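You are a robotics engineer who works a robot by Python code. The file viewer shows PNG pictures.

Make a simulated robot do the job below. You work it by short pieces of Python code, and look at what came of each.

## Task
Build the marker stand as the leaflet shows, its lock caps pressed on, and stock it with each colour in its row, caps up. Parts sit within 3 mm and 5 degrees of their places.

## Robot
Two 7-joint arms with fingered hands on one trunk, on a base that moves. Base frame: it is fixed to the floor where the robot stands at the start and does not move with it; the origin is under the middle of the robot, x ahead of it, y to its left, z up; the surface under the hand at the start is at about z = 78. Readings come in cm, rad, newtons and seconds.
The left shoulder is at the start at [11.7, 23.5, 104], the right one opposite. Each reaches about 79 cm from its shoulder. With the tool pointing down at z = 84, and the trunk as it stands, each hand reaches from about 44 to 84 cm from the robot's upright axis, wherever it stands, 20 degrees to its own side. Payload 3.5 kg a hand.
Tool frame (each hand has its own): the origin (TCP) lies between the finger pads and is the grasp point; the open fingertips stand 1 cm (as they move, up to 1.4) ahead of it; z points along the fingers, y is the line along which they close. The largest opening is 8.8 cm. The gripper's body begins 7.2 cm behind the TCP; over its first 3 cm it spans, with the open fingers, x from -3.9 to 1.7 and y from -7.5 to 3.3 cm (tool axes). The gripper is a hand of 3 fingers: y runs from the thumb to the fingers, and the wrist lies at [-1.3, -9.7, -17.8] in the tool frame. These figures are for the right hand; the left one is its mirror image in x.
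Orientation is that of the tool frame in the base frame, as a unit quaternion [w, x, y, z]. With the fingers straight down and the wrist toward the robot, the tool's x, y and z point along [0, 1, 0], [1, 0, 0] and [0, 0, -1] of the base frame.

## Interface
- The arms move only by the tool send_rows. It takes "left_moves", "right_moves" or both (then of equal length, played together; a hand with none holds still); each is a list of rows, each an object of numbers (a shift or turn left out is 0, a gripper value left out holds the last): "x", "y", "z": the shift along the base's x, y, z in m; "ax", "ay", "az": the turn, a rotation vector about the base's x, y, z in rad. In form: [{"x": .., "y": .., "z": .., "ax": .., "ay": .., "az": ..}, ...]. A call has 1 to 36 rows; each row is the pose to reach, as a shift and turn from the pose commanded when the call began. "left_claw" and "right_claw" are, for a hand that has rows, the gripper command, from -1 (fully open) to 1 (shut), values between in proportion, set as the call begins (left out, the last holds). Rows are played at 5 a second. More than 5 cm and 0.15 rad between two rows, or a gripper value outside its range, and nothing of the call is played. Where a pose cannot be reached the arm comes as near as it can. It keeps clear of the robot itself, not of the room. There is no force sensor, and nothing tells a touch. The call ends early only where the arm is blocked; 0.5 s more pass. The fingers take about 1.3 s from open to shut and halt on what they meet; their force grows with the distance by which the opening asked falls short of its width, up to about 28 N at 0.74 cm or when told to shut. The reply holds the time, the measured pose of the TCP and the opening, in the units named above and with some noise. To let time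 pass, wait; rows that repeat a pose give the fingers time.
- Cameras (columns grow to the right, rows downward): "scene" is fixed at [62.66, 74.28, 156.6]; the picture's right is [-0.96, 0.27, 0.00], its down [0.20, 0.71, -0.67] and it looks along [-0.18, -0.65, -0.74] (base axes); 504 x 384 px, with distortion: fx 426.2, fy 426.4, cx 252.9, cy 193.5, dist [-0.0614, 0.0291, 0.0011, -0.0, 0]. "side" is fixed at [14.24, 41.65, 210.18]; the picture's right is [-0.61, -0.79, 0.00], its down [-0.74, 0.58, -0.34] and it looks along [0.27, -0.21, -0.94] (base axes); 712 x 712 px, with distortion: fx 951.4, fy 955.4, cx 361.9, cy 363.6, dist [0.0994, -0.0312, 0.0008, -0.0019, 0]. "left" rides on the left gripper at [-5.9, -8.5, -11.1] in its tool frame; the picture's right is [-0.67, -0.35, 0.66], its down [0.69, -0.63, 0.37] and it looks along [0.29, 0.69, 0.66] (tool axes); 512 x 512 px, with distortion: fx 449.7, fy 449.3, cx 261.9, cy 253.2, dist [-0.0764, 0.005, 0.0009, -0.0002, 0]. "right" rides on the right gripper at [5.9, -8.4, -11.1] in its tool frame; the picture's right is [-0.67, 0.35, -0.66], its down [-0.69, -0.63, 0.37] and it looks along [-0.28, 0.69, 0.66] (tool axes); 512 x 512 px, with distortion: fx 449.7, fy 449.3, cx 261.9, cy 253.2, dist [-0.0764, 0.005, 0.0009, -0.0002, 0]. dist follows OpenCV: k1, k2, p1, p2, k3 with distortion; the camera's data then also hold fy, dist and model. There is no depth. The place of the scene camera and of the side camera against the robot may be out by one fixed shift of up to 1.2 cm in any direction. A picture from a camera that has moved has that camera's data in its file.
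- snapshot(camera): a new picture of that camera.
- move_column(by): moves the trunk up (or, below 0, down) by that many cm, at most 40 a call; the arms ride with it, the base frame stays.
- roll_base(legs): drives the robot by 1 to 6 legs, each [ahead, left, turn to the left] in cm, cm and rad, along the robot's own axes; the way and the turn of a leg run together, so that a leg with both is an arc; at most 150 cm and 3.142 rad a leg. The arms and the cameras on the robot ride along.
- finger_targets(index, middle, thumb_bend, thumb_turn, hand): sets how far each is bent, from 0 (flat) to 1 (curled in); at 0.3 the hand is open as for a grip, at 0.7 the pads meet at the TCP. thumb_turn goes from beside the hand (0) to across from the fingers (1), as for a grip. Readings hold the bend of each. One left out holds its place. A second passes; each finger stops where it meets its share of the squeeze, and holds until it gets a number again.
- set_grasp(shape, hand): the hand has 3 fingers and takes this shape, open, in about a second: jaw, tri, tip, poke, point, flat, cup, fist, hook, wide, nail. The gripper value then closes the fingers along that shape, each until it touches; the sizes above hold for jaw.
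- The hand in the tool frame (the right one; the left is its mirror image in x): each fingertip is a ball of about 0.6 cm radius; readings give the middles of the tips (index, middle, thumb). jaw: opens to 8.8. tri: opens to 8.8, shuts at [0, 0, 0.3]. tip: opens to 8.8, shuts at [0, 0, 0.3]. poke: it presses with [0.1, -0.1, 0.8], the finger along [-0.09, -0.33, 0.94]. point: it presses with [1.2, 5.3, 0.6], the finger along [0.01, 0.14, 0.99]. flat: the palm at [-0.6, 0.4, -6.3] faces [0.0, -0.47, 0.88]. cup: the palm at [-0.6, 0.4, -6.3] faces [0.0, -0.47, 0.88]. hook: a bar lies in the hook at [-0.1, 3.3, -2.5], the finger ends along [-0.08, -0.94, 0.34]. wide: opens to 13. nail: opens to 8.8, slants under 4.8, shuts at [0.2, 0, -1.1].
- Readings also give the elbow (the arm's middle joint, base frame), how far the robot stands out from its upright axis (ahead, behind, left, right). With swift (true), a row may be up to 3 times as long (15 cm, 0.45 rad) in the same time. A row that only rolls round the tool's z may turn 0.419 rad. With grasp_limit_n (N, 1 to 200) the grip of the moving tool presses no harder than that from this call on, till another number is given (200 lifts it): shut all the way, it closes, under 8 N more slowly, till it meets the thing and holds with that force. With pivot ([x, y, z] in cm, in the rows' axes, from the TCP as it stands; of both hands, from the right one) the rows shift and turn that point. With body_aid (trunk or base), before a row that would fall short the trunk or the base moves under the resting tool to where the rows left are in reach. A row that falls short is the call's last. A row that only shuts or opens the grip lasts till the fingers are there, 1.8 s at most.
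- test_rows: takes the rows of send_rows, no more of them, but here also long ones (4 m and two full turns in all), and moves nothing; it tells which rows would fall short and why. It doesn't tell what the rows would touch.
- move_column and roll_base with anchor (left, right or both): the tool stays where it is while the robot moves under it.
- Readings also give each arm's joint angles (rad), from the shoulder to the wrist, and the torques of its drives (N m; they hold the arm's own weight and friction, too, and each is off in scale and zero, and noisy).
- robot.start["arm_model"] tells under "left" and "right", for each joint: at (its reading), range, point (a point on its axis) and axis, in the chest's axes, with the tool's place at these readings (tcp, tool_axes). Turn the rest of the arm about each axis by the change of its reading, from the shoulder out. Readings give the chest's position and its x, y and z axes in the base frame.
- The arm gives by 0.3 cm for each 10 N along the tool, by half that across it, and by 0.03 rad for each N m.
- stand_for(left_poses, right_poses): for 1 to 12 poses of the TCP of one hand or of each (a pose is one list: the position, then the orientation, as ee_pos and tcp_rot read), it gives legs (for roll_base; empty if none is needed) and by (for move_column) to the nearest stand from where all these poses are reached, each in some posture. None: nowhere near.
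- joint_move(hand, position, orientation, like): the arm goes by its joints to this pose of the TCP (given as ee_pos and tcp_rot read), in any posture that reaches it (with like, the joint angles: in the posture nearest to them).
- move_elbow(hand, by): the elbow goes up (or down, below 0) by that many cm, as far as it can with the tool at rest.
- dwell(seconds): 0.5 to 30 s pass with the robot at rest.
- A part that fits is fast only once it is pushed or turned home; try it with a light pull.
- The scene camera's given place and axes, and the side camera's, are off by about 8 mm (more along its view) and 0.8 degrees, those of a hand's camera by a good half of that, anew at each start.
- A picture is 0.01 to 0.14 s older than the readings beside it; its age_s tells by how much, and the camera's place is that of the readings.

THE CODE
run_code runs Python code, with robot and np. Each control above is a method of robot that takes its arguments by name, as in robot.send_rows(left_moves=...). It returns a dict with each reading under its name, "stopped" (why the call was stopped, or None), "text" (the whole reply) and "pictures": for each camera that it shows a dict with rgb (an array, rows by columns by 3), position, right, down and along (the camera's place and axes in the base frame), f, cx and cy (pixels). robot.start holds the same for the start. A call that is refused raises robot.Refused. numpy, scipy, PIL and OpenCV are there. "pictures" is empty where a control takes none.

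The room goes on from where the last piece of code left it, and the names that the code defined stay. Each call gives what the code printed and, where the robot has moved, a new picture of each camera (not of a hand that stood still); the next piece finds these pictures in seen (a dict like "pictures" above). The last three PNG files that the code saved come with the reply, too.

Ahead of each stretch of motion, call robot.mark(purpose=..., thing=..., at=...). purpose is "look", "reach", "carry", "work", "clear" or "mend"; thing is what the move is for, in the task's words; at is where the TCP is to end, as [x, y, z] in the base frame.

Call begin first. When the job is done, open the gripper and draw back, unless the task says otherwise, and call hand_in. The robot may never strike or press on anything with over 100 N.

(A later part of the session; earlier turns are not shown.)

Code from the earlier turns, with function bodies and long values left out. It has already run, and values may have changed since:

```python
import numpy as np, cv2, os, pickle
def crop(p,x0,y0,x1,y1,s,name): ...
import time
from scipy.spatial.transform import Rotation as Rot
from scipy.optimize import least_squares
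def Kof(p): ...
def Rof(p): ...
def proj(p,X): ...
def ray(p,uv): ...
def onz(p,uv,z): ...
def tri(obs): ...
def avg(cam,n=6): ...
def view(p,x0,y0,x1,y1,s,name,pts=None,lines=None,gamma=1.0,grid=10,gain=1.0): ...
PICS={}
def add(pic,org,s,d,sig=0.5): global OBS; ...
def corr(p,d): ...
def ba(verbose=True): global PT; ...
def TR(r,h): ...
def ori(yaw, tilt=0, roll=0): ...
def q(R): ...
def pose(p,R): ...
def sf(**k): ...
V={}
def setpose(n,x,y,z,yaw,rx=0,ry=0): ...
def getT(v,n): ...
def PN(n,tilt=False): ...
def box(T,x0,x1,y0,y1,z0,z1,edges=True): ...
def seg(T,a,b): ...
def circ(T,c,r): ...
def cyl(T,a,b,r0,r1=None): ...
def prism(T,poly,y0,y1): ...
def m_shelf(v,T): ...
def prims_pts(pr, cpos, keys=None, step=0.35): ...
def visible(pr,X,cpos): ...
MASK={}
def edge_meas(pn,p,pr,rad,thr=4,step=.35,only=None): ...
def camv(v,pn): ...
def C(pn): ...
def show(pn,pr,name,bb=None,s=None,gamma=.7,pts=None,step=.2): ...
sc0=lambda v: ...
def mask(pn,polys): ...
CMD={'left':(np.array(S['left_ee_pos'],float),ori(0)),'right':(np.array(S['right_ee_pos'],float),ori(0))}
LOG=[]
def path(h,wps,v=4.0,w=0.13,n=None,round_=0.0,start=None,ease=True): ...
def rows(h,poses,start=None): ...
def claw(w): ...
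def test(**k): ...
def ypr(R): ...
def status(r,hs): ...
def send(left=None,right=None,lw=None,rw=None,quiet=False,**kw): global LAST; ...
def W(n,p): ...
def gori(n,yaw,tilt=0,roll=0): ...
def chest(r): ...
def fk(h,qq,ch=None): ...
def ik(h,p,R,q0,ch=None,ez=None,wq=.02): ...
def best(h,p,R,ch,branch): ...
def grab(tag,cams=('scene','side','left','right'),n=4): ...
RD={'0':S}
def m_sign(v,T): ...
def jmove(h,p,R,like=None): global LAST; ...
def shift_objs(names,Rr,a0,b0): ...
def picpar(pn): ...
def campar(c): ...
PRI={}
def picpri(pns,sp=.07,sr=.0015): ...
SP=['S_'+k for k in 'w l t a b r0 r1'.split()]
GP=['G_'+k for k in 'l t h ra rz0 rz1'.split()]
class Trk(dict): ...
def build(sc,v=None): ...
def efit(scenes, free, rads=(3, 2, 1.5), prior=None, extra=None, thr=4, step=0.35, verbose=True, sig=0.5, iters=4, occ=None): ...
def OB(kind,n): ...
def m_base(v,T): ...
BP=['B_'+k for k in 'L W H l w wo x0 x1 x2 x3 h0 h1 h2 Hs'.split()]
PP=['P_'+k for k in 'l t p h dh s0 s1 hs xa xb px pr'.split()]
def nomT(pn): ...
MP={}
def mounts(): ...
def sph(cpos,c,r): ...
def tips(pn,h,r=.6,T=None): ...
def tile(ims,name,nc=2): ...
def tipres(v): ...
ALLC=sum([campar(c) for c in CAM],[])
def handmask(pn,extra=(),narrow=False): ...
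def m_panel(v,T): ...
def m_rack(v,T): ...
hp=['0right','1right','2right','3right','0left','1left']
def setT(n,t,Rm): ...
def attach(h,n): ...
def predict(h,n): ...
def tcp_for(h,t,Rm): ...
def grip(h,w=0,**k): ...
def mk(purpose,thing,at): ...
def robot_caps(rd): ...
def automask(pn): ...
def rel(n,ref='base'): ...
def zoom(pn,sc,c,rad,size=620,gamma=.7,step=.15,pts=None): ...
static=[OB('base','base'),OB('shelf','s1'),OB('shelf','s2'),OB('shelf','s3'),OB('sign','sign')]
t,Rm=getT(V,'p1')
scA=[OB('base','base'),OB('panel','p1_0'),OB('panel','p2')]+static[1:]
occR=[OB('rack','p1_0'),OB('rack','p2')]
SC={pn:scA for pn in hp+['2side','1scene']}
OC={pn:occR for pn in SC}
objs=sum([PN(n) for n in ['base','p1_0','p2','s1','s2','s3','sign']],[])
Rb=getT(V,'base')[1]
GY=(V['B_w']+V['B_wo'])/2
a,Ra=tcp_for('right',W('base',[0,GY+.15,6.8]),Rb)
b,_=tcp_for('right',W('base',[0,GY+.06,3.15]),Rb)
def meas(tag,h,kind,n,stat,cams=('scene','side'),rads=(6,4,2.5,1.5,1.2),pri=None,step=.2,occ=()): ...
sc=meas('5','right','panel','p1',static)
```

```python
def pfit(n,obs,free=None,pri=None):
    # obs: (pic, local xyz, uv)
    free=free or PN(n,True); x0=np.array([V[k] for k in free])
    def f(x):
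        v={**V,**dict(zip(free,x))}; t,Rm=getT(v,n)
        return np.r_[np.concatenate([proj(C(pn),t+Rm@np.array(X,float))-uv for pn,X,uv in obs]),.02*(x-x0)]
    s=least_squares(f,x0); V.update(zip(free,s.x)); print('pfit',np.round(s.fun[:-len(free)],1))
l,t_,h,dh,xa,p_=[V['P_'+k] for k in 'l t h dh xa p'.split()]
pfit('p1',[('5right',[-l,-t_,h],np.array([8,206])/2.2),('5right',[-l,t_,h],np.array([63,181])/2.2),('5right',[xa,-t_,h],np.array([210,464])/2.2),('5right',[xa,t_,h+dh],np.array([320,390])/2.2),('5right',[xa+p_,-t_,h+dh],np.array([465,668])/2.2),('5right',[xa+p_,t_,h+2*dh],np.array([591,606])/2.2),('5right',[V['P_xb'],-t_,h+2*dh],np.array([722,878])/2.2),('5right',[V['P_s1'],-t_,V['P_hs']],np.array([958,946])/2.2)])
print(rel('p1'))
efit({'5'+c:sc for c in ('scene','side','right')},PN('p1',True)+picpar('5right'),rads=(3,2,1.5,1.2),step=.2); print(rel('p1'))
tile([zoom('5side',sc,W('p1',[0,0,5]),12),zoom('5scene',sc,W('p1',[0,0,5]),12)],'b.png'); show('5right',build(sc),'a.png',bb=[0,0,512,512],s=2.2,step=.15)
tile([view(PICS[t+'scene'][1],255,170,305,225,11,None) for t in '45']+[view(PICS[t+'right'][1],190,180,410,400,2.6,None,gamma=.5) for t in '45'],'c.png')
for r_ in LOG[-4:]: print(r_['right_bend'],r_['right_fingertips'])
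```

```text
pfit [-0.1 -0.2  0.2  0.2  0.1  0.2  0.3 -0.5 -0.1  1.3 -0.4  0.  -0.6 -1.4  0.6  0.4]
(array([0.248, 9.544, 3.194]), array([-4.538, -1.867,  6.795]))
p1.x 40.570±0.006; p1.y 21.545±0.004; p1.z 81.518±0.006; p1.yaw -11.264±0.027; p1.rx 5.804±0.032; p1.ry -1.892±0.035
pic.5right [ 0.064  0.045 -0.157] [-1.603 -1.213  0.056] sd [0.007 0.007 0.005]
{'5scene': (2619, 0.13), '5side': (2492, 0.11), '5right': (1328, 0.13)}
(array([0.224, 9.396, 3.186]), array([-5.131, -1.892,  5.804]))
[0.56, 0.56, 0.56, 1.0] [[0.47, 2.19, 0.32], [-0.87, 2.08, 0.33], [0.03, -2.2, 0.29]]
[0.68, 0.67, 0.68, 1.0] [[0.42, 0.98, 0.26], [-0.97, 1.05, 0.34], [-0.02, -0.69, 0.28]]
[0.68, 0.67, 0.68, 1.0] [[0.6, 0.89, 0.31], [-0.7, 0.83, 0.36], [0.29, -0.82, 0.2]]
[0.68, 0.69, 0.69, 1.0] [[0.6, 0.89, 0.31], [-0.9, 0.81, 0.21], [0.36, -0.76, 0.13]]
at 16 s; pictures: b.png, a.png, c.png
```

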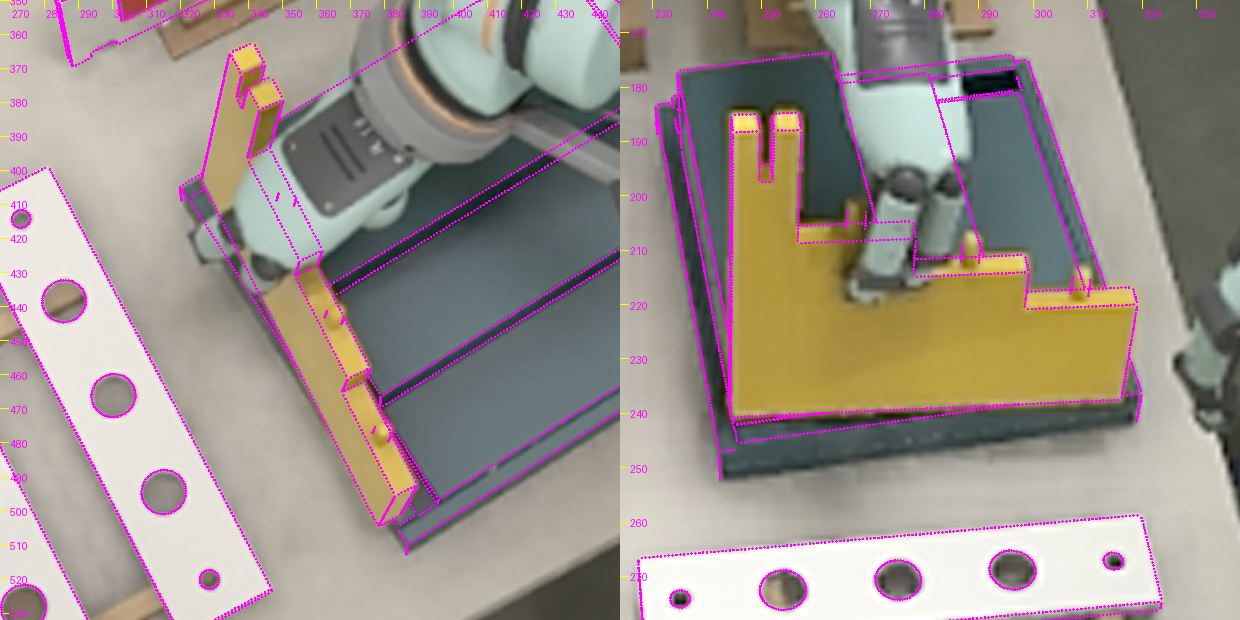

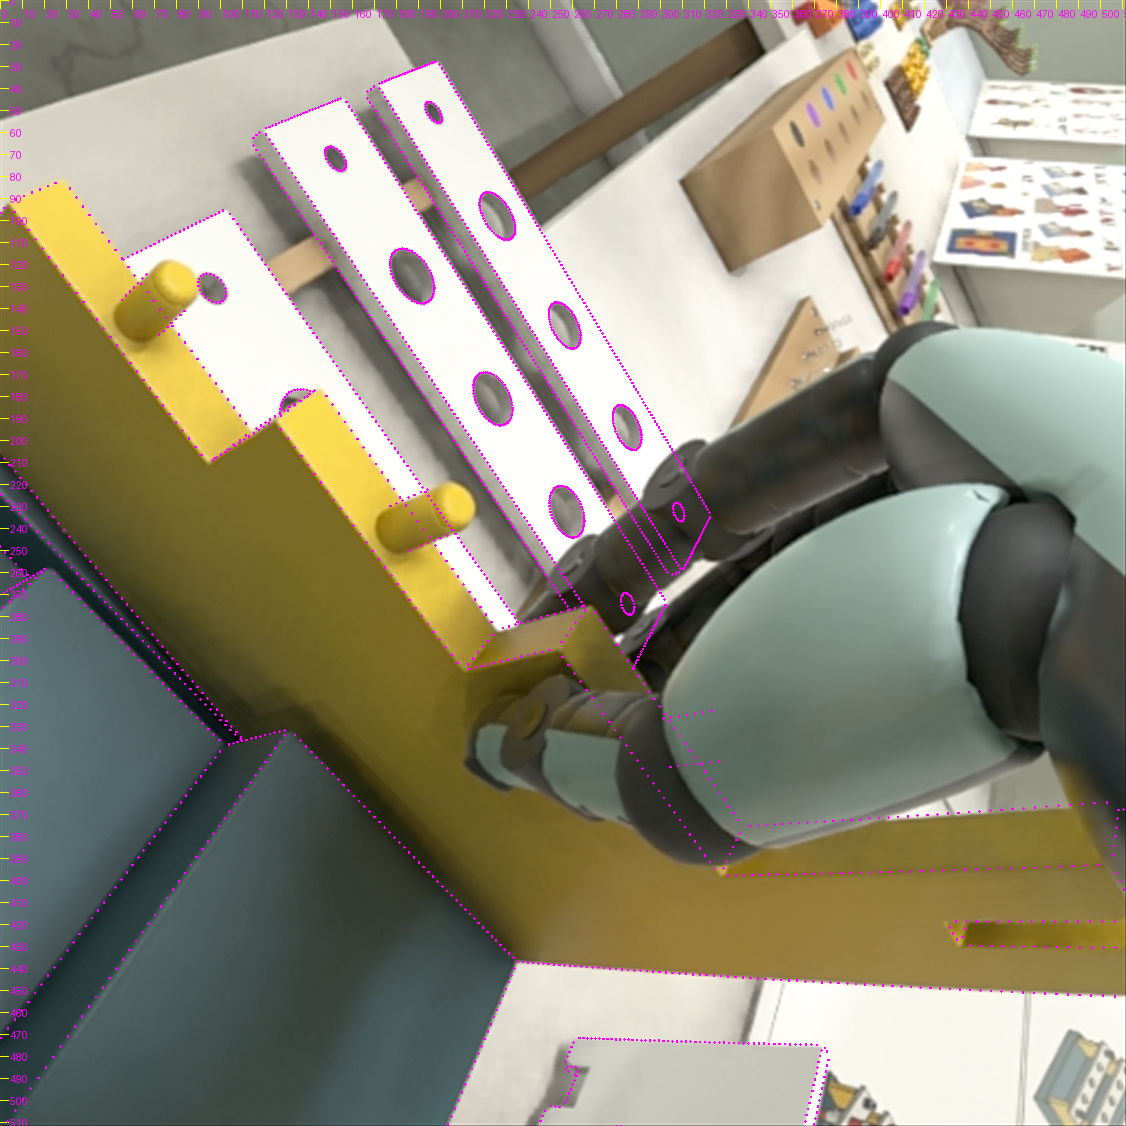

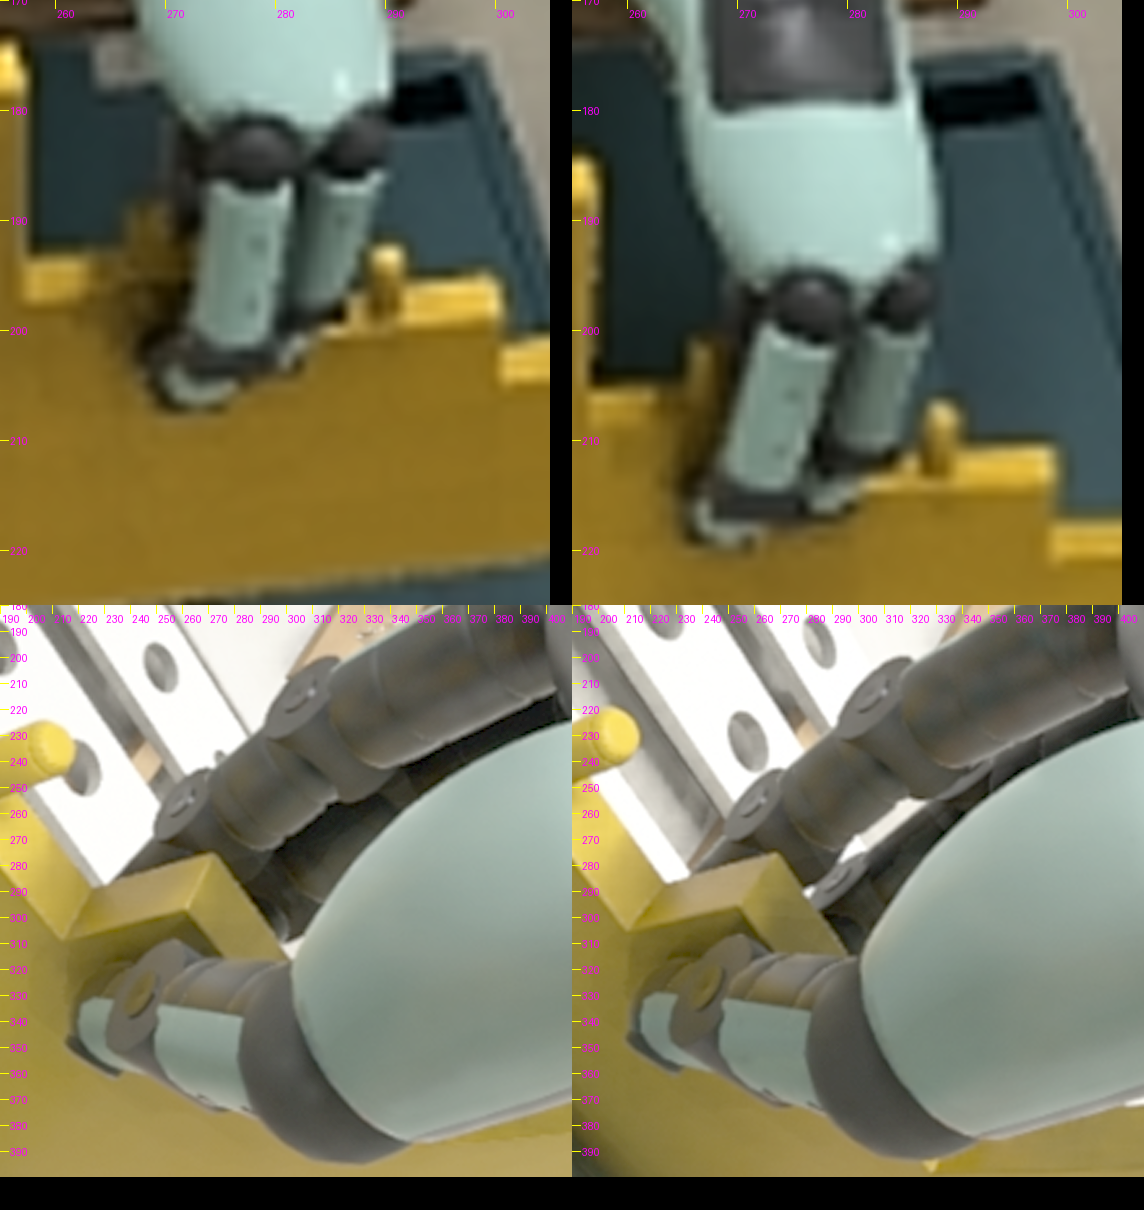

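```python
attach('right','p1')
mk('mend','first side panel: ease the grip',CMD['right'][0])
r=send(right=[CMD['right']]*2,rw=0,grasp_limit_n=10); print(r['right_bend']); grab('6',('scene','side','right'))
sc=meas('6','right','panel','p1',static,rads=(10,6,3,2,1.5,1.2))
show('6right',build(sc),'a.png',bb=[0,0,512,512],s=2.2,step=.15)
```

```text
right t=16.8 [42.56 20.44 89.36] err [ 0.038 -0.052 -0.026] [ 0.15  0.24 -0.02] w 0.55 tips [[0.6, 0.89, 0.31], [-0.9, 0.94, 0.26], [0.24, -0.91, 0.34]] 
   q [1.723, 0.56, -1.11, 1.545, 1.782, -1.197, 0.138] tq [14.83, 3.46, 6.73, 0.18, 0.06, 0.32, 0.16] elb [29.52, -16.59, 103.14]
[0.68, 0.68, 0.68, 1.0]
p1.x 40.300±0.006; p1.y 21.045±0.005; p1.z 81.526±0.006; p1.yaw -8.060±0.027; p1.rx 3.360±0.034; p1.ry -0.218±0.038
pic.6right [-0.016  0.086 -0.217] [ 0.46   0.814 -2.062] sd [0.007 0.007 0.005]
{'6scene': (2656, 0.13), '6side': (2529, 0.1), '6right': (1312, 0.13)}
rel (array([0.008, 8.869, 3.195]), array([-1.928, -0.218,  3.36 ]))
at 17 s; pictures: scene, side, a.png
```

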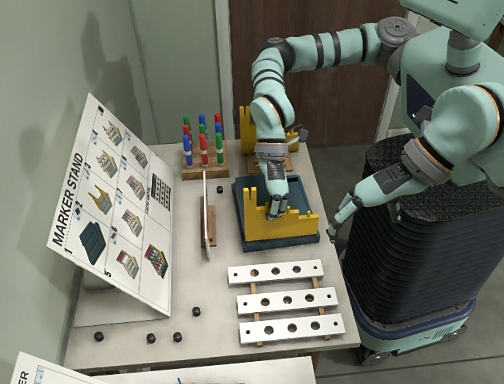

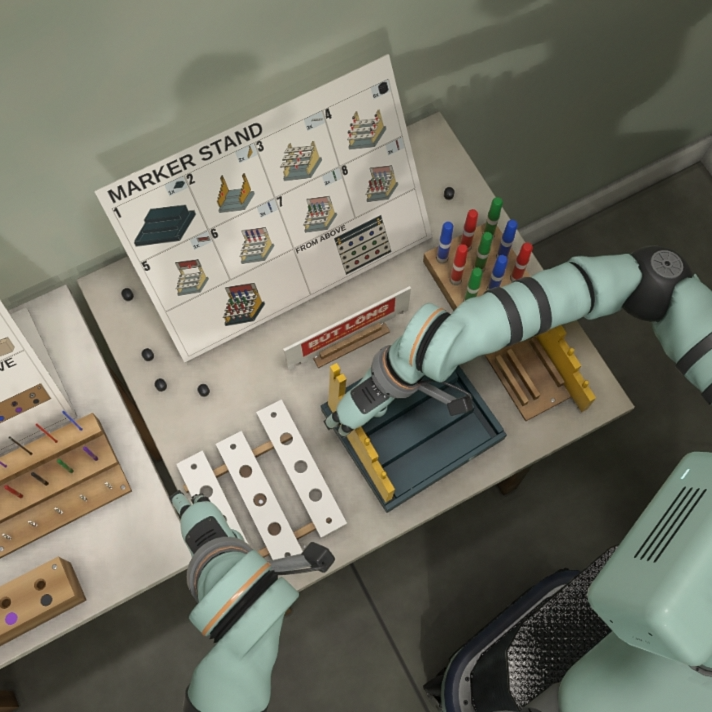

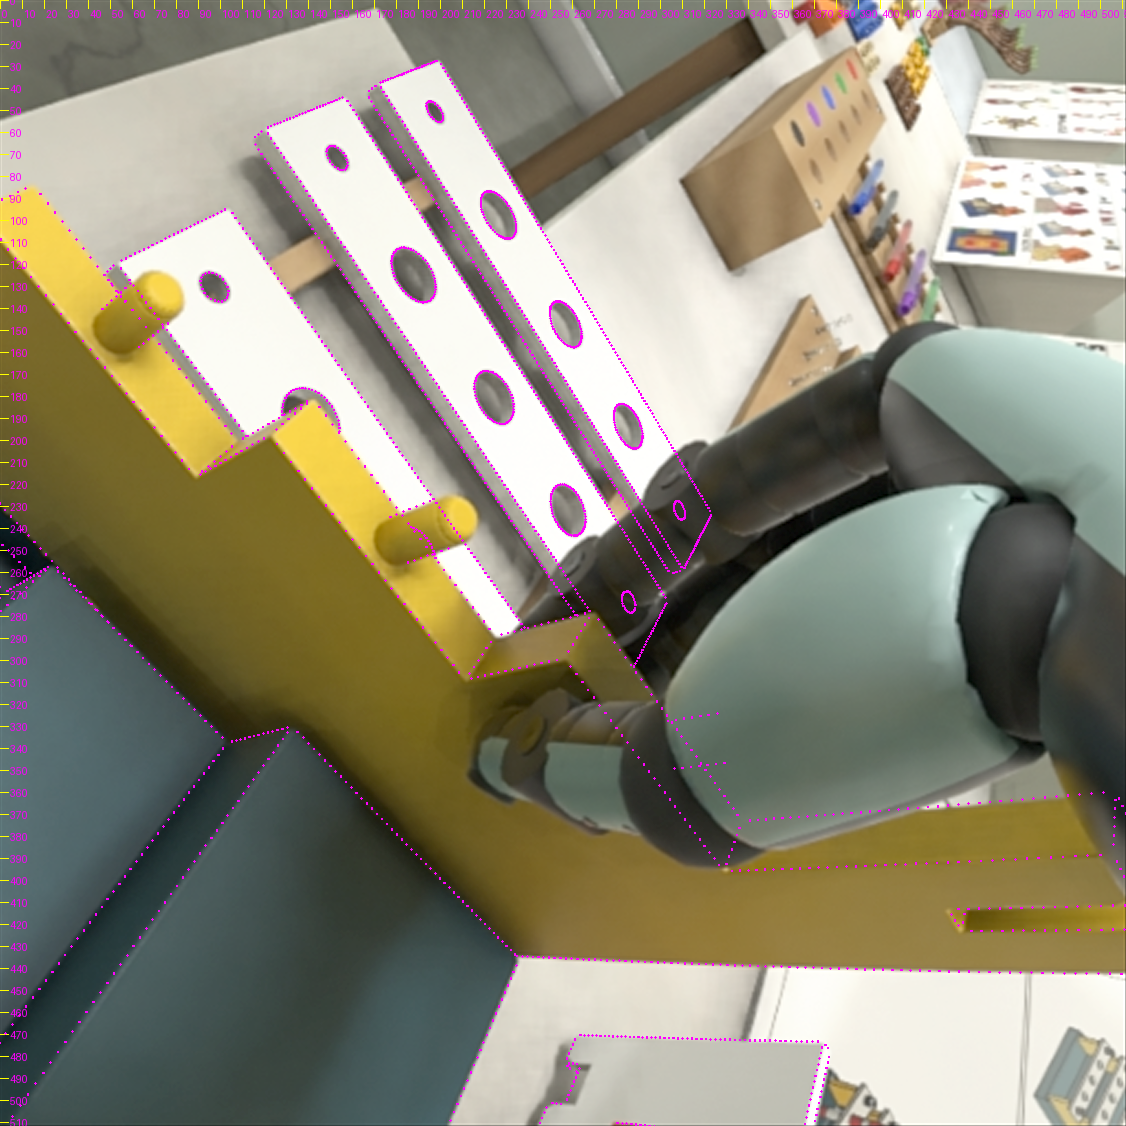

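```python
attach('right','p1')
mk('carry','first side panel into the left groove',tcp_for('right',W('base',[0,GY,1.2]),Rb)[0])
b,Ra=tcp_for('right',W('base',[0,GY,3.0]),Rb)
r=send(right=path('right',[(b,Ra)],n=4)); grab('7',('scene','side','right'))
sc=meas('7','right','panel','p1',static,rads=(10,6,3,2,1.5,1.2))
show('7right',build(sc),'a.png',bb=[0,0,512,512],s=2.2,step=.15)
```

```text
right t=17.8 [42.45 20.57 89.32] err [-0.114 -0.022  0.137] [ 0.21  0.2  -0.16] w 0.58 tips [[0.6, 0.89, 0.31], [-0.9, 0.94, 0.26], [0.11, -0.86, 0.37]] 
   q [1.752, 0.529, -1.124, 1.489, 1.843, -1.255, 0.101] tq [14.75, 3.31, 6.47, 0.01, 0.09, 0.3, 0.09] elb [29.77, -15.02, 103.85]
p1.x 40.204±0.006; p1.y 20.676±0.005; p1.z 81.433±0.006; p1.yaw -6.336±0.026; p1.rx -0.209±0.037; p1.ry 0.390±0.039
pic.7right [ 0.03  -0.024 -0.178] [-0.868  1.044 -0.163] sd [0.008 0.007 0.005]
{'7scene': (2774, 0.14), '7side': (2489, 0.11), '7right': (1293, 0.12)}
rel (array([-0.048,  8.492,  3.102]), array([-0.204,  0.39 , -0.209]))
at 18 s; pictures: scene, right, side, a.png
```

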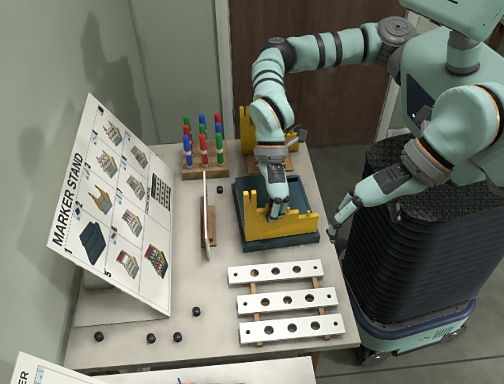

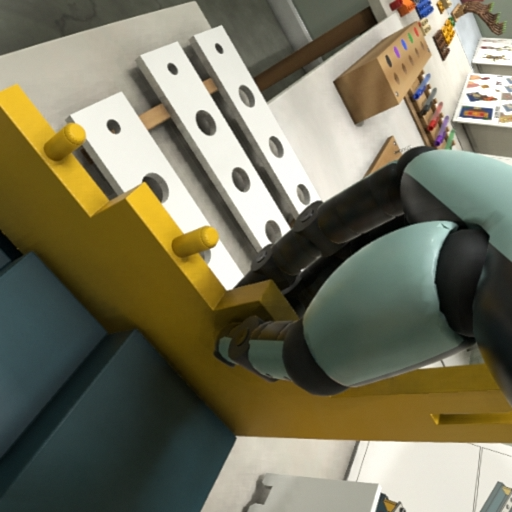

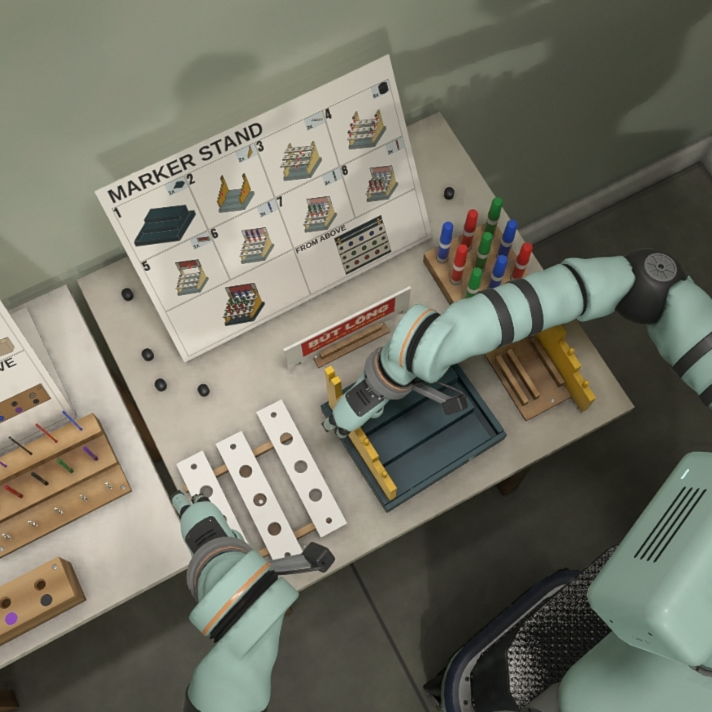

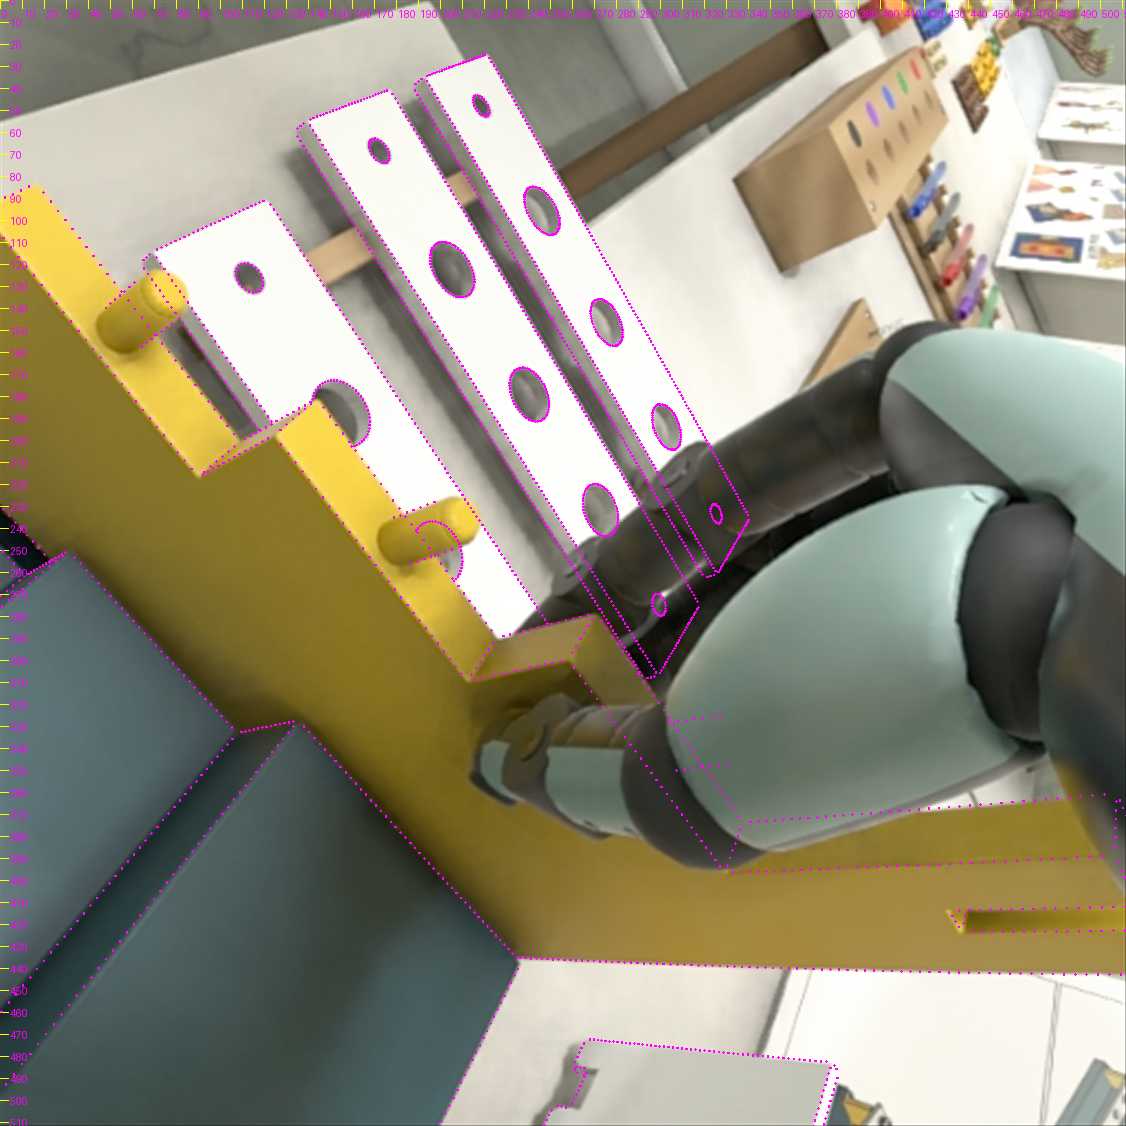

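```python
attach('right','p1')
a,Ra=tcp_for('right',W('base',[0,GY-.02,2.95]),Rb); b,_=tcp_for('right',W('base',[0,GY-.02,1.2]),Rb)
r=send(right=[(a,Ra)]+path('right',[(b,Ra)],n=5,start=(a,Ra))); grab('8',('scene','side','right'))
sc=meas('8','right','panel','p1',static,rads=(10,6,3,2,1.5,1.2))
tile([zoom('8side',sc,W('p1',[0,0,5]),12),zoom('8scene',sc,W('p1',[0,0,5]),12)],'b.png')
```

```text
right t=19.3 [42.49 20.58 87.37] err [-0.058  0.083  0.073] [ 0.01  0.04 -0.12] w 0.61 tips [[0.6, 0.89, 0.31], [-0.9, 0.94, 0.26], [0.11, -0.86, 0.37]] 
   q [1.719, 0.524, -1.138, 1.499, 1.794, -1.229, 0.094] tq [12.57, 3.22, 5.02, -0.43, 0.01, -0.09, 0.01] elb [30.19, -15.71, 102.64]
p1.x 40.227±0.006; p1.y 20.585±0.007; p1.z 79.719±0.007; p1.yaw -6.077±0.028; p1.rx 0.064±0.045; p1.ry -0.000±0.041
pic.8right [ 0.095 -0.073 -0.127] [-2.619 -0.314  0.794] sd [0.007 0.007 0.004]
{'8scene': (2639, 0.14), '8side': (2513, 0.11), '8right': (1295, 0.11)}
rel (array([-0.015,  8.405,  1.388]), array([ 0.056, -0.   ,  0.064]))
at 19 s; pictures: scene, right, side, b.png
```

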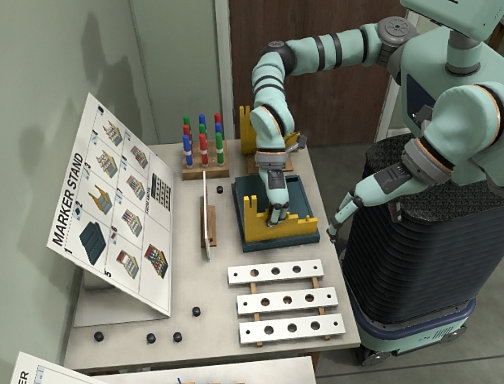

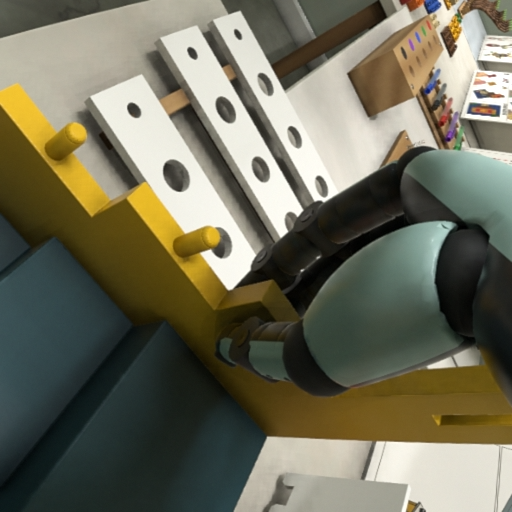

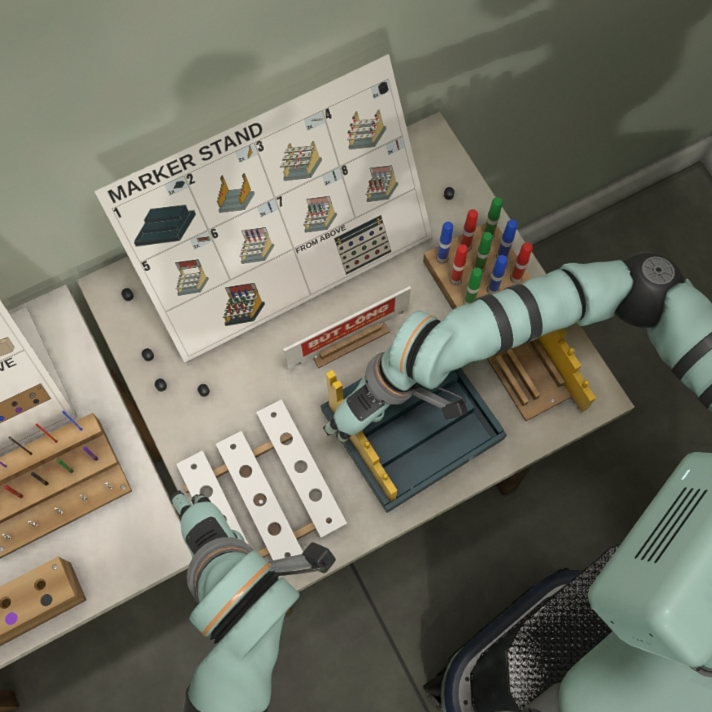

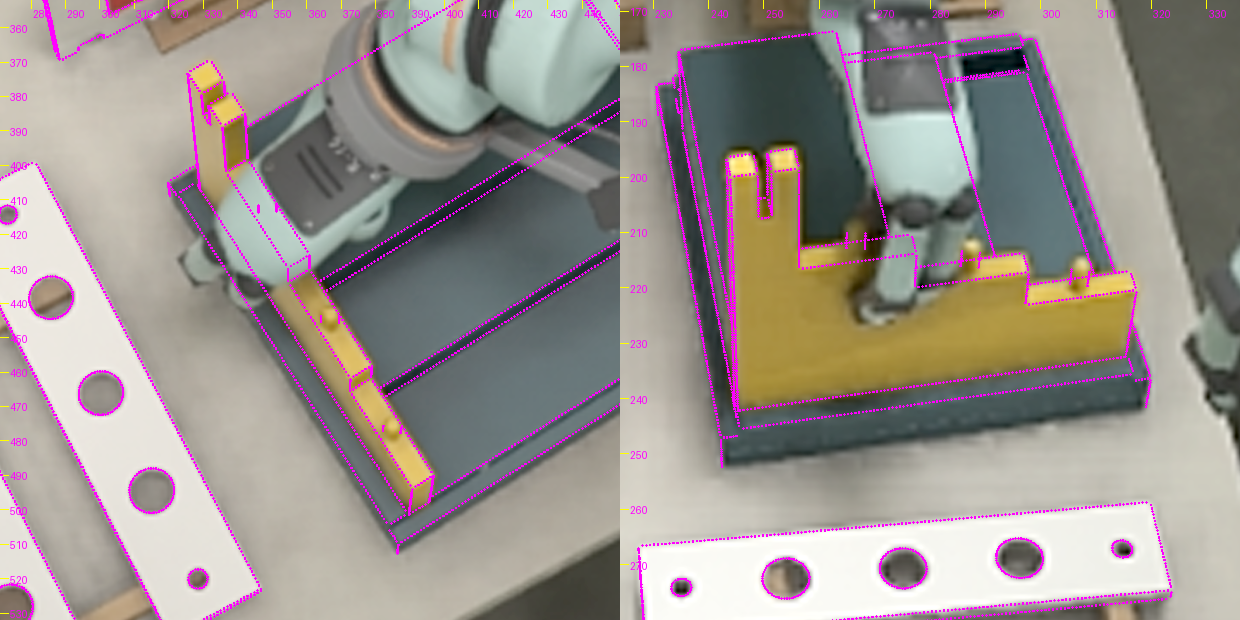

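```python
mk('work','press the first side panel home',CMD['right'][0]-[0,0,.35])
r=send(right=path('right',[(CMD['right'][0]-[0,0,.35],None)],n=2)); grab('9',('scene','side','right'))
sc=meas('9','right','panel','p1',static,rads=(10,6,3,2,1.5,1.2))
```

```text
right t=19.9 [42.52 20.51 87.31] err [-0.028  0.013  0.363] [ 0.14  0.15 -0.23] w 0.6 tips [[0.6, 0.89, 0.31], [-0.9, 0.94, 0.26], [0.03, -0.91, 0.2]] 
   q [1.714, 0.525, -1.138, 1.501, 1.791, -1.223, 0.091] tq [10.37, 3.46, 2.91, -0.67, -0.13, -0.6, 0.0] elb [29.93, -15.42, 102.8]
p1.x 40.230±0.006; p1.y 20.589±0.007; p1.z 79.723±0.006; p1.yaw -6.073±0.028; p1.rx 0.178±0.045; p1.ry -0.029±0.040
pic.9right [ 0.111 -0.005 -0.203] [-1.678  0.1    0.514] sd [0.007 0.007 0.004]
{'9scene': (2643, 0.14), '9side': (2527, 0.11), '9right': (1290, 0.12)}
rel (array([-0.012,  8.408,  1.392]), array([ 0.059, -0.029,  0.178]))
at 20 s; pictures: scene, side
```

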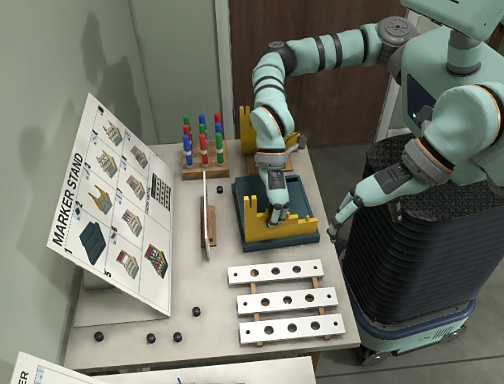

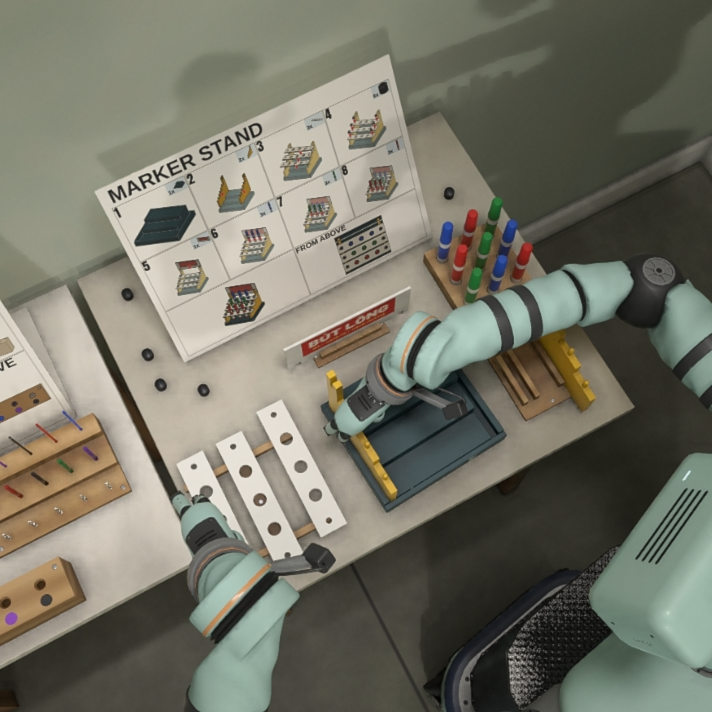

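```python
ZP=rel('p1')[0][2]
p0,Ra=CMD['right']
mk('clear','first side panel',p0+[0,0,8])
r=send(right=[(p0+[0,0,.4],Ra)]*3,rw=3.2,quiet=True)
R=gori('p2',90,0,-10); g=W('p2',[2.2,0,7.8])
ps=path('right',[(p0+[0,0,3],Ra,2),(p0+[0,0,9.5],Ra,3.5),(g+[0,0,10],R,4.3),(g+[0,0,3],R,3),(g,R,1.8)],round_=.8)
mk('reach','second side panel',g)
if 'every row' in test(right=ps)['text']:
    r=send(right=ps); grab('10',('scene','side','right'))
    for c in ('scene','side','right'): automask('10'+c)
    static=static+[OB('panel','p1')]
    efit({'10right':static+[OB('panel','p2')]},picpri(['10right'],.09),rads=(8,5,3,2,1.5),step=.2,occ={'10right':[OB('rack','p2')]})
    efit({'10'+c:static for c in ('scene','side')},PN('p1',True),rads=(2,1.5,1.2),step=.2); print(rel('p1'))
    show('10right',build(static+[OB('panel','p2')]),'a.png',bb=[0,0,512,512],s=2.2,step=.15)
```

```text
every row is in reach
right fingertips at the last pose, as now bent (base frame): [[35.5, -7.7, 86.5], [37.0, -7.9, 86.8], [35.3, -11.9, 86.6]]
right t=25.2 [35.66 -9.75 86.9 ] err [ 0.047  0.08  -0.027] [-0.14  0.23  0.07] w 3.05 tips [[0.54, 2.21, 0.31], [-0.97, 2.21, 0.3], [0.04, -2.22, 0.34]] 
   q [1.22, 1.525, -0.855, 2.162, 2.089, -1.049, -0.283] tq [8.85, 6.16, 5.79, -0.61, 0.14, 0.26, 0.1] elb [13.04, -40.47, 105.6]

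pic.10right [ 0.166 -0.175  0.088] [-0.977 -0.147 -0.489] sd [0.005 0.005 0.006]
{'10right': (1223, 0.25)}
p1.x 40.260±0.015; p1.y 20.567±0.014; p1.z 79.757±0.016; p1.yaw -6.122±0.056; p1.rx -0.119±0.089; p1.ry -0.250±0.089
{'10scene': (2922, 0.14), '10side': (3059, 0.12)}
(array([0.02 , 8.39 , 1.426]), array([ 0.01 , -0.25 , -0.119]))
at 25 s; pictures: scene, right, side, a.png
```

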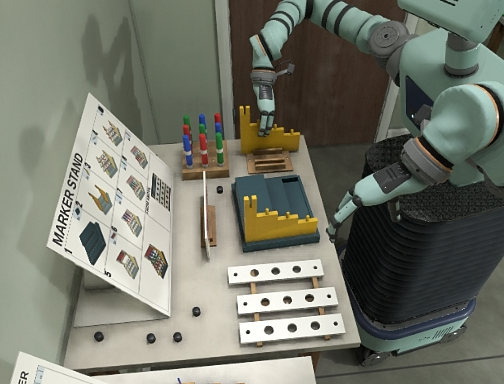

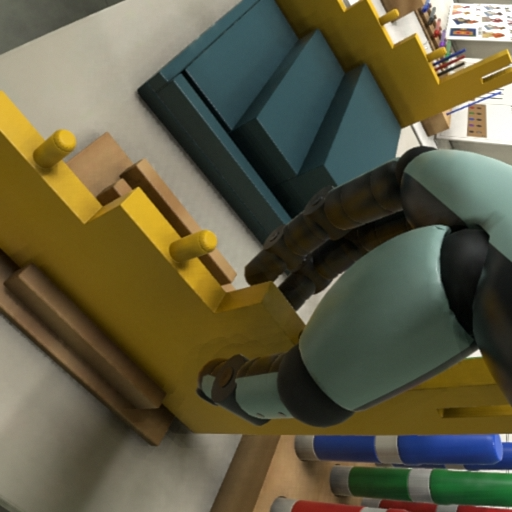

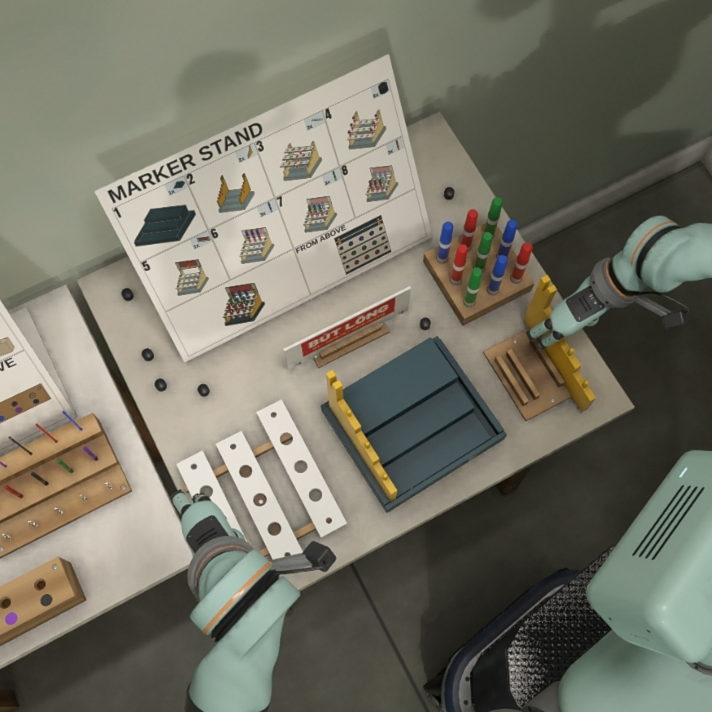

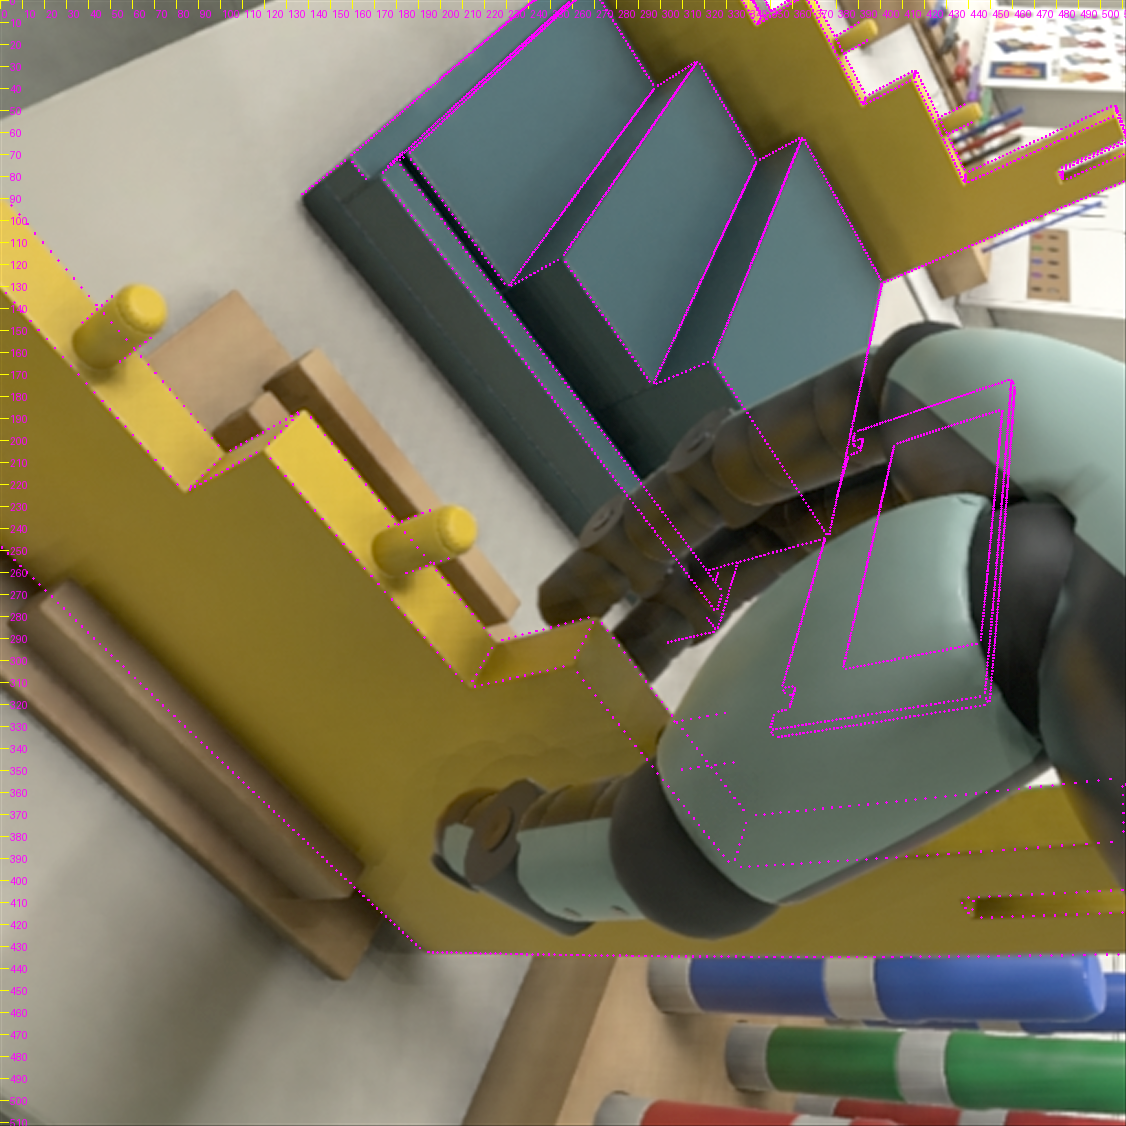

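```python
shelves=[OB('shelf',s) for s in('s1','s2','s3')]; st0=[OB('base','base')]+shelves+[OB('sign','sign')]
SC={pn:scA for pn in ['0right','1right','2right','3right','0left','1left','2side','1scene']}; OC={pn:occR for pn in SC}
for c in ('scene','side','right'): SC['4'+c]=st0+[OB('panel','p1_4')]; SC['7'+c]=st0+[OB('panel','p1_7')]; SC['10'+c]=st0+[OB('panel','p1'),OB('panel','p2')]; OC['10'+c]=[OB('rack','p2')]
SC['5right']=st0; OC['5right']=[OB('panel','p1_5')]; setT('p1_5',W('base',[.224,9.396,3.186]),Rb@Rot.from_euler('ZYX',[-5.131,-1.892,5.804],degrees=True).as_matrix())
SC['8right']=st0+[OB('panel','p1_8')]
hp=[pn for pn in SC if PICS[pn][0] in('left','right')]
DIM=BP+['B_h3']+PP+['P_H']+SP+GP; PRI['B_h3']=.15
for k in DIM: PRI[k]=.5
PRI['B_h3']=(6.3,.01)
t0=time.time()
efit(SC,objs+sum([PN(n,True) for n in('p1_4','p1_7','p1_8','p1')],[])+picpri(hp,.08)+ALLC+DIM+['sign.ry'],rads=(2,1.5,1.2,1.2),step=.3,iters=3,extra=tipres,occ=OC); print(rel('p1'),time.time()-t0)
mounts(); MP['left']=MP['right']*[-1,1,1]
```

```text
base.x 39.343±0.049; base.y 12.231±0.043; base.z 78.273±0.068; base.yaw -6.171±0.090; p1_0.x 34.465±0.054; p1_0.y -3.581±0.046; p1_0.z 79.064±0.071; p1_0.yaw -10.049±0.095; p2.x 33.421±0.058; p2.y -9.448±0.048; p2.z 79.072±0.071; p2.yaw -10.071±0.095; s1.x 43.902±0.056; s1.y 28.535±0.047; s1.z 80.019±0.069; s1.yaw -100.048±0.092; s2.x 43.688±0.063; s2.y 35.666±0.050; s2.z 80.017±0.069; s2.yaw -100.025±0.092; s3.x 44.727±0.069; s3.y 41.539±0.053; s3.z 80.014±0.069; s3.yaw -100.013±0.092; sign.x 55.026±0.052; sign.y 11.449±0.049; sign.z 86.781±0.067; sign.yaw -10.068±0.093; p1_4.x 40.087±0.052; p1_4.y 20.693±0.045; p1_4.z 85.810±0.068; p1_4.yaw -6.903±0.095; p1_4.rx -1.617±0.039; p1_4.ry 0.071±0.047; p1_7.x 40.197±0.052; p1_7.y 20.685±0.045; p1_7.z 81.378±0.070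; p1_7.yaw -6.408±0.097; p1_7.rx -0.240±0.050; p1_7.ry 0.436±0.052; p1_8.x 40.218±0.053; p1_8.y 20.591±0.047; p1_8.z 79.658±0.071; p1_8.yaw -6.159±0.105; p1_8.rx 0.037±0.101; p1_8.ry 0.072±0.110; p1.x 40.260±0.052; p1.y 20.589±0.047; p1.z 79.658±0.070; p1.yaw -6.102±0.112; p1.rx 0.017±0.098; p1.ry -0.158±0.065; B_L 8.772±0.009; B_W 9.912±0.010; B_H 2.287±0.016; B_l 8.005±0.010; B_w 7.877±0.008; B_wo 9.007±0.009; B_x0 -7.880±0.009; B_x1 -3.515±0.005; B_x2 0.948±0.004; B_x3 7.868±0.009; B_h0 1.215±0.015; B_h1 2.242±0.013; B_h2 4.275±0.011; B_Hs 2.702±0.012; B_h3 6.300±0.010; P_l 7.932±0.008; P_t 0.487±0.001; P_p 4.472±0.006; P_h 5.390±0.013; P_dh 1.994±0.004; P_s0 6.458±0.009; P_s1 6.960±0.009; P_hs 12.508±0.018; P_xa -3.466±0.005; P_xb 5.479±0.007; P_px -5.707±0.007; P_pr 0.342±0.002; P_H 14.931±0.021; S_w 2.008±0.002; S_l 9.951±0.010; S_t 0.596±0.003; S_a 8.450±0.009; S_b 4.477±0.005; S_r0 0.388±0.002; S_r1 0.893±0.001; G_l 9.899±0.009; G_t 0.199±0.002; G_h 7.892±0.016; G_ra 7.425±0.008; G_rz0 -0.309±0.010; G_rz1 -5.427±0.014; sign.ry -0.247±0.066
pic.0right [-0.028 -0.007  0.115] [ 0.025 -0.322 -0.701] sd [0.052 0.058 0.047]
pic.1right [-0.158  0.014 -0.002] [2.161 1.611 0.044] sd [0.048 0.052 0.041]
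pic.2right [-0.059  0.11   0.072] [-0.261 -0.33   0.391] sd [0.031 0.034 0.031]
pic.3right [ 0.141 -0.065  0.028] [ 0.485 -0.505 -1.227] sd [0.032 0.035 0.029]
pic.0left [-0.001 -0.001 -0.068] [-0.615 -0.25   0.446] sd [0.06  0.06  0.062]
pic.1left [ 0.096 -0.07   0.053] [0.824 0.957 0.008] sd [0.058 0.06  0.062]
pic.4right [-0.065 -0.028 -0.059] [ 0.572 -1.171  1.192] sd [0.031 0.034 0.031]
pic.7right [-0.005  0.008 -0.119] [0.096 1.056 0.132] sd [0.03  0.034 0.031]
pic.10right [ 0.086 -0.151  0.132] [-0.28   0.642 -1.113] sd [0.036 0.04  0.032]
pic.5right [ 0.022  0.067 -0.108] [-0.991 -0.987  0.066] sd [0.03  0.034 0.032]
pic.8right [ 0.055 -0.038 -0.073] [-1.619 -0.194  1.112] sd [0.03  0.034 0.032]
cam.scene [ 1.495  0.295 -0.012] [17.64  -2.537  5.613] sd [0.121 0.084 0.091]
cam.side [0.494 0.279 1.154] [0.1   2.134 6.81 ] sd [0.107 0.083 0.12 ]
cam.left [-0.004  0.333 -0.615] [-6.262  1.432  7.509] sd [0.061 0.061 0.097]
cam.right [-0.004  0.359 -0.143] [-8.699 -3.293 -1.787] sd [0.038 0.038 0.072]
{'0right': (99, 0.12), '1right': (871, 0.15), '2right': (2012, 0.15), '3right': (1223, 0.18), '0left': (263, 0.08), '1left': (364, 0.07), '2side': (2187, 0.12), '1scene': (2475, 0.14), '4scene': (1930, 0.14), '7scene': (1870, 0.14), '10scene': (2222, 0.14), '4side': (1677, 0.1), '7side': (1677, 0.1), '10side': (2299, 0.12), '4right': (936, 0.1), '7right': (862, 0.11), '10right': (818, 0.23), '5right': (718, 0.1), '8right': (868, 0.1)}
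(array([0.013, 8.407, 1.385]), array([ 0.069, -0.158,  0.017])) 92.87332367897034
left 2 [ -5.986  -8.366 -11.065] [0.03  0.06  0.135] [0.802 0.695 0.599]
right 11 [  5.905  -8.426 -11.098] [0.07  0.091 0.081] [1.247 1.884 1.115]
at 25 s; pictures: none, as the robot has not moved
```

```python
Rb=getT(V,'base')[1]; GY=(V['B_w']+V['B_wo'])/2
setT('p2_0',*getT(V,'p2'))
r=grip('right',0,grasp_limit_n=10); attach('right','p2')
g,R=CMD['right']; hov,Rh=tcp_for('right',W('base',[0,-GY-.35,3.3]),Rb)
ps=path('right',[(g+[0,0,3.2],R,1.3),(hov+[0,-1.5,.6],Rh,3),(hov,Rh,1.)],round_=.5)
if r['right_grip_width']>.4 and 'every row' in test(right=ps)['text']:
    mk('carry','second side panel to the right groove',tcp_for('right',W('base',[0,-GY,ZP]),Rb)[0])
    r=send(right=ps); grab('11',('scene','side','right'))
    static=st0+[OB('panel','p1')]
    sc=meas('11','right','panel','p2',static,rads=(12,7,3,2,1.5,1.2))
    tile([zoom('11side',sc,W('p2',[0,0,5]),12),zoom('11scene',sc,W('p2',[0,0,5]),12)],'b.png'); show('11right',build(sc),'a.png',bb=[0,0,512,512],s=2.2,step=.15)
```

```text
right t=26.7 [35.66 -9.75 86.9 ] err [ 0.047  0.08  -0.027] [-0.14  0.23  0.07] w 0.7 tips [[0.51, 0.74, 0.36], [-1.0, 0.73, 0.38], [0.03, -1.37, 0.31]] 
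   q [1.22, 1.525, -0.855, 2.162, 2.089, -1.049, -0.283] tq [8.54, 6.54, 5.83, -0.65, 0.1, 0.31, 0.1] elb [13.04, -40.47, 105.6]
every row is in reach
right fingertips at the last pose, as now bent (base frame): [[40.3, 4.0, 88.9], [41.7, 4.0, 89.3], [40.5, 2.0, 89.1]]
right t=29.2 [40.69  3.23 89.5 ] err [ 0.079 -0.035  0.071] [0.12 0.11 0.22] w 0.66 tips [[0.62, 0.84, 0.27], [-0.86, 0.7, 0.31], [0.16, -1.03, 0.23]] 
   q [1.534, 1.061, -0.997, 1.913, 1.967, -1.23, -0.014] tq [11.89, 4.44, 6.75, -0.22, 0.06, 0.4, 0.08] elb [23.99, -31.57, 103.4]
p2.x 38.717±0.005; p2.y 3.467±0.004; p2.z 81.670±0.005; p2.yaw -9.668±0.023; p2.rx -0.048±0.022; p2.ry -1.990±0.030
pic.11right [ 0.046 -0.204 -0.053] [ 0.776 -0.492  0.267] sd [0.007 0.006 0.003]
{'11scene': (3263, 0.14), '11side': (3237, 0.11), '11right': (1620, 0.18)}
rel (array([ 0.32 , -8.781,  3.397]), array([-3.497, -1.99 , -0.048]))
at 29 s; pictures: scene, right, side, b.png, a.png
```

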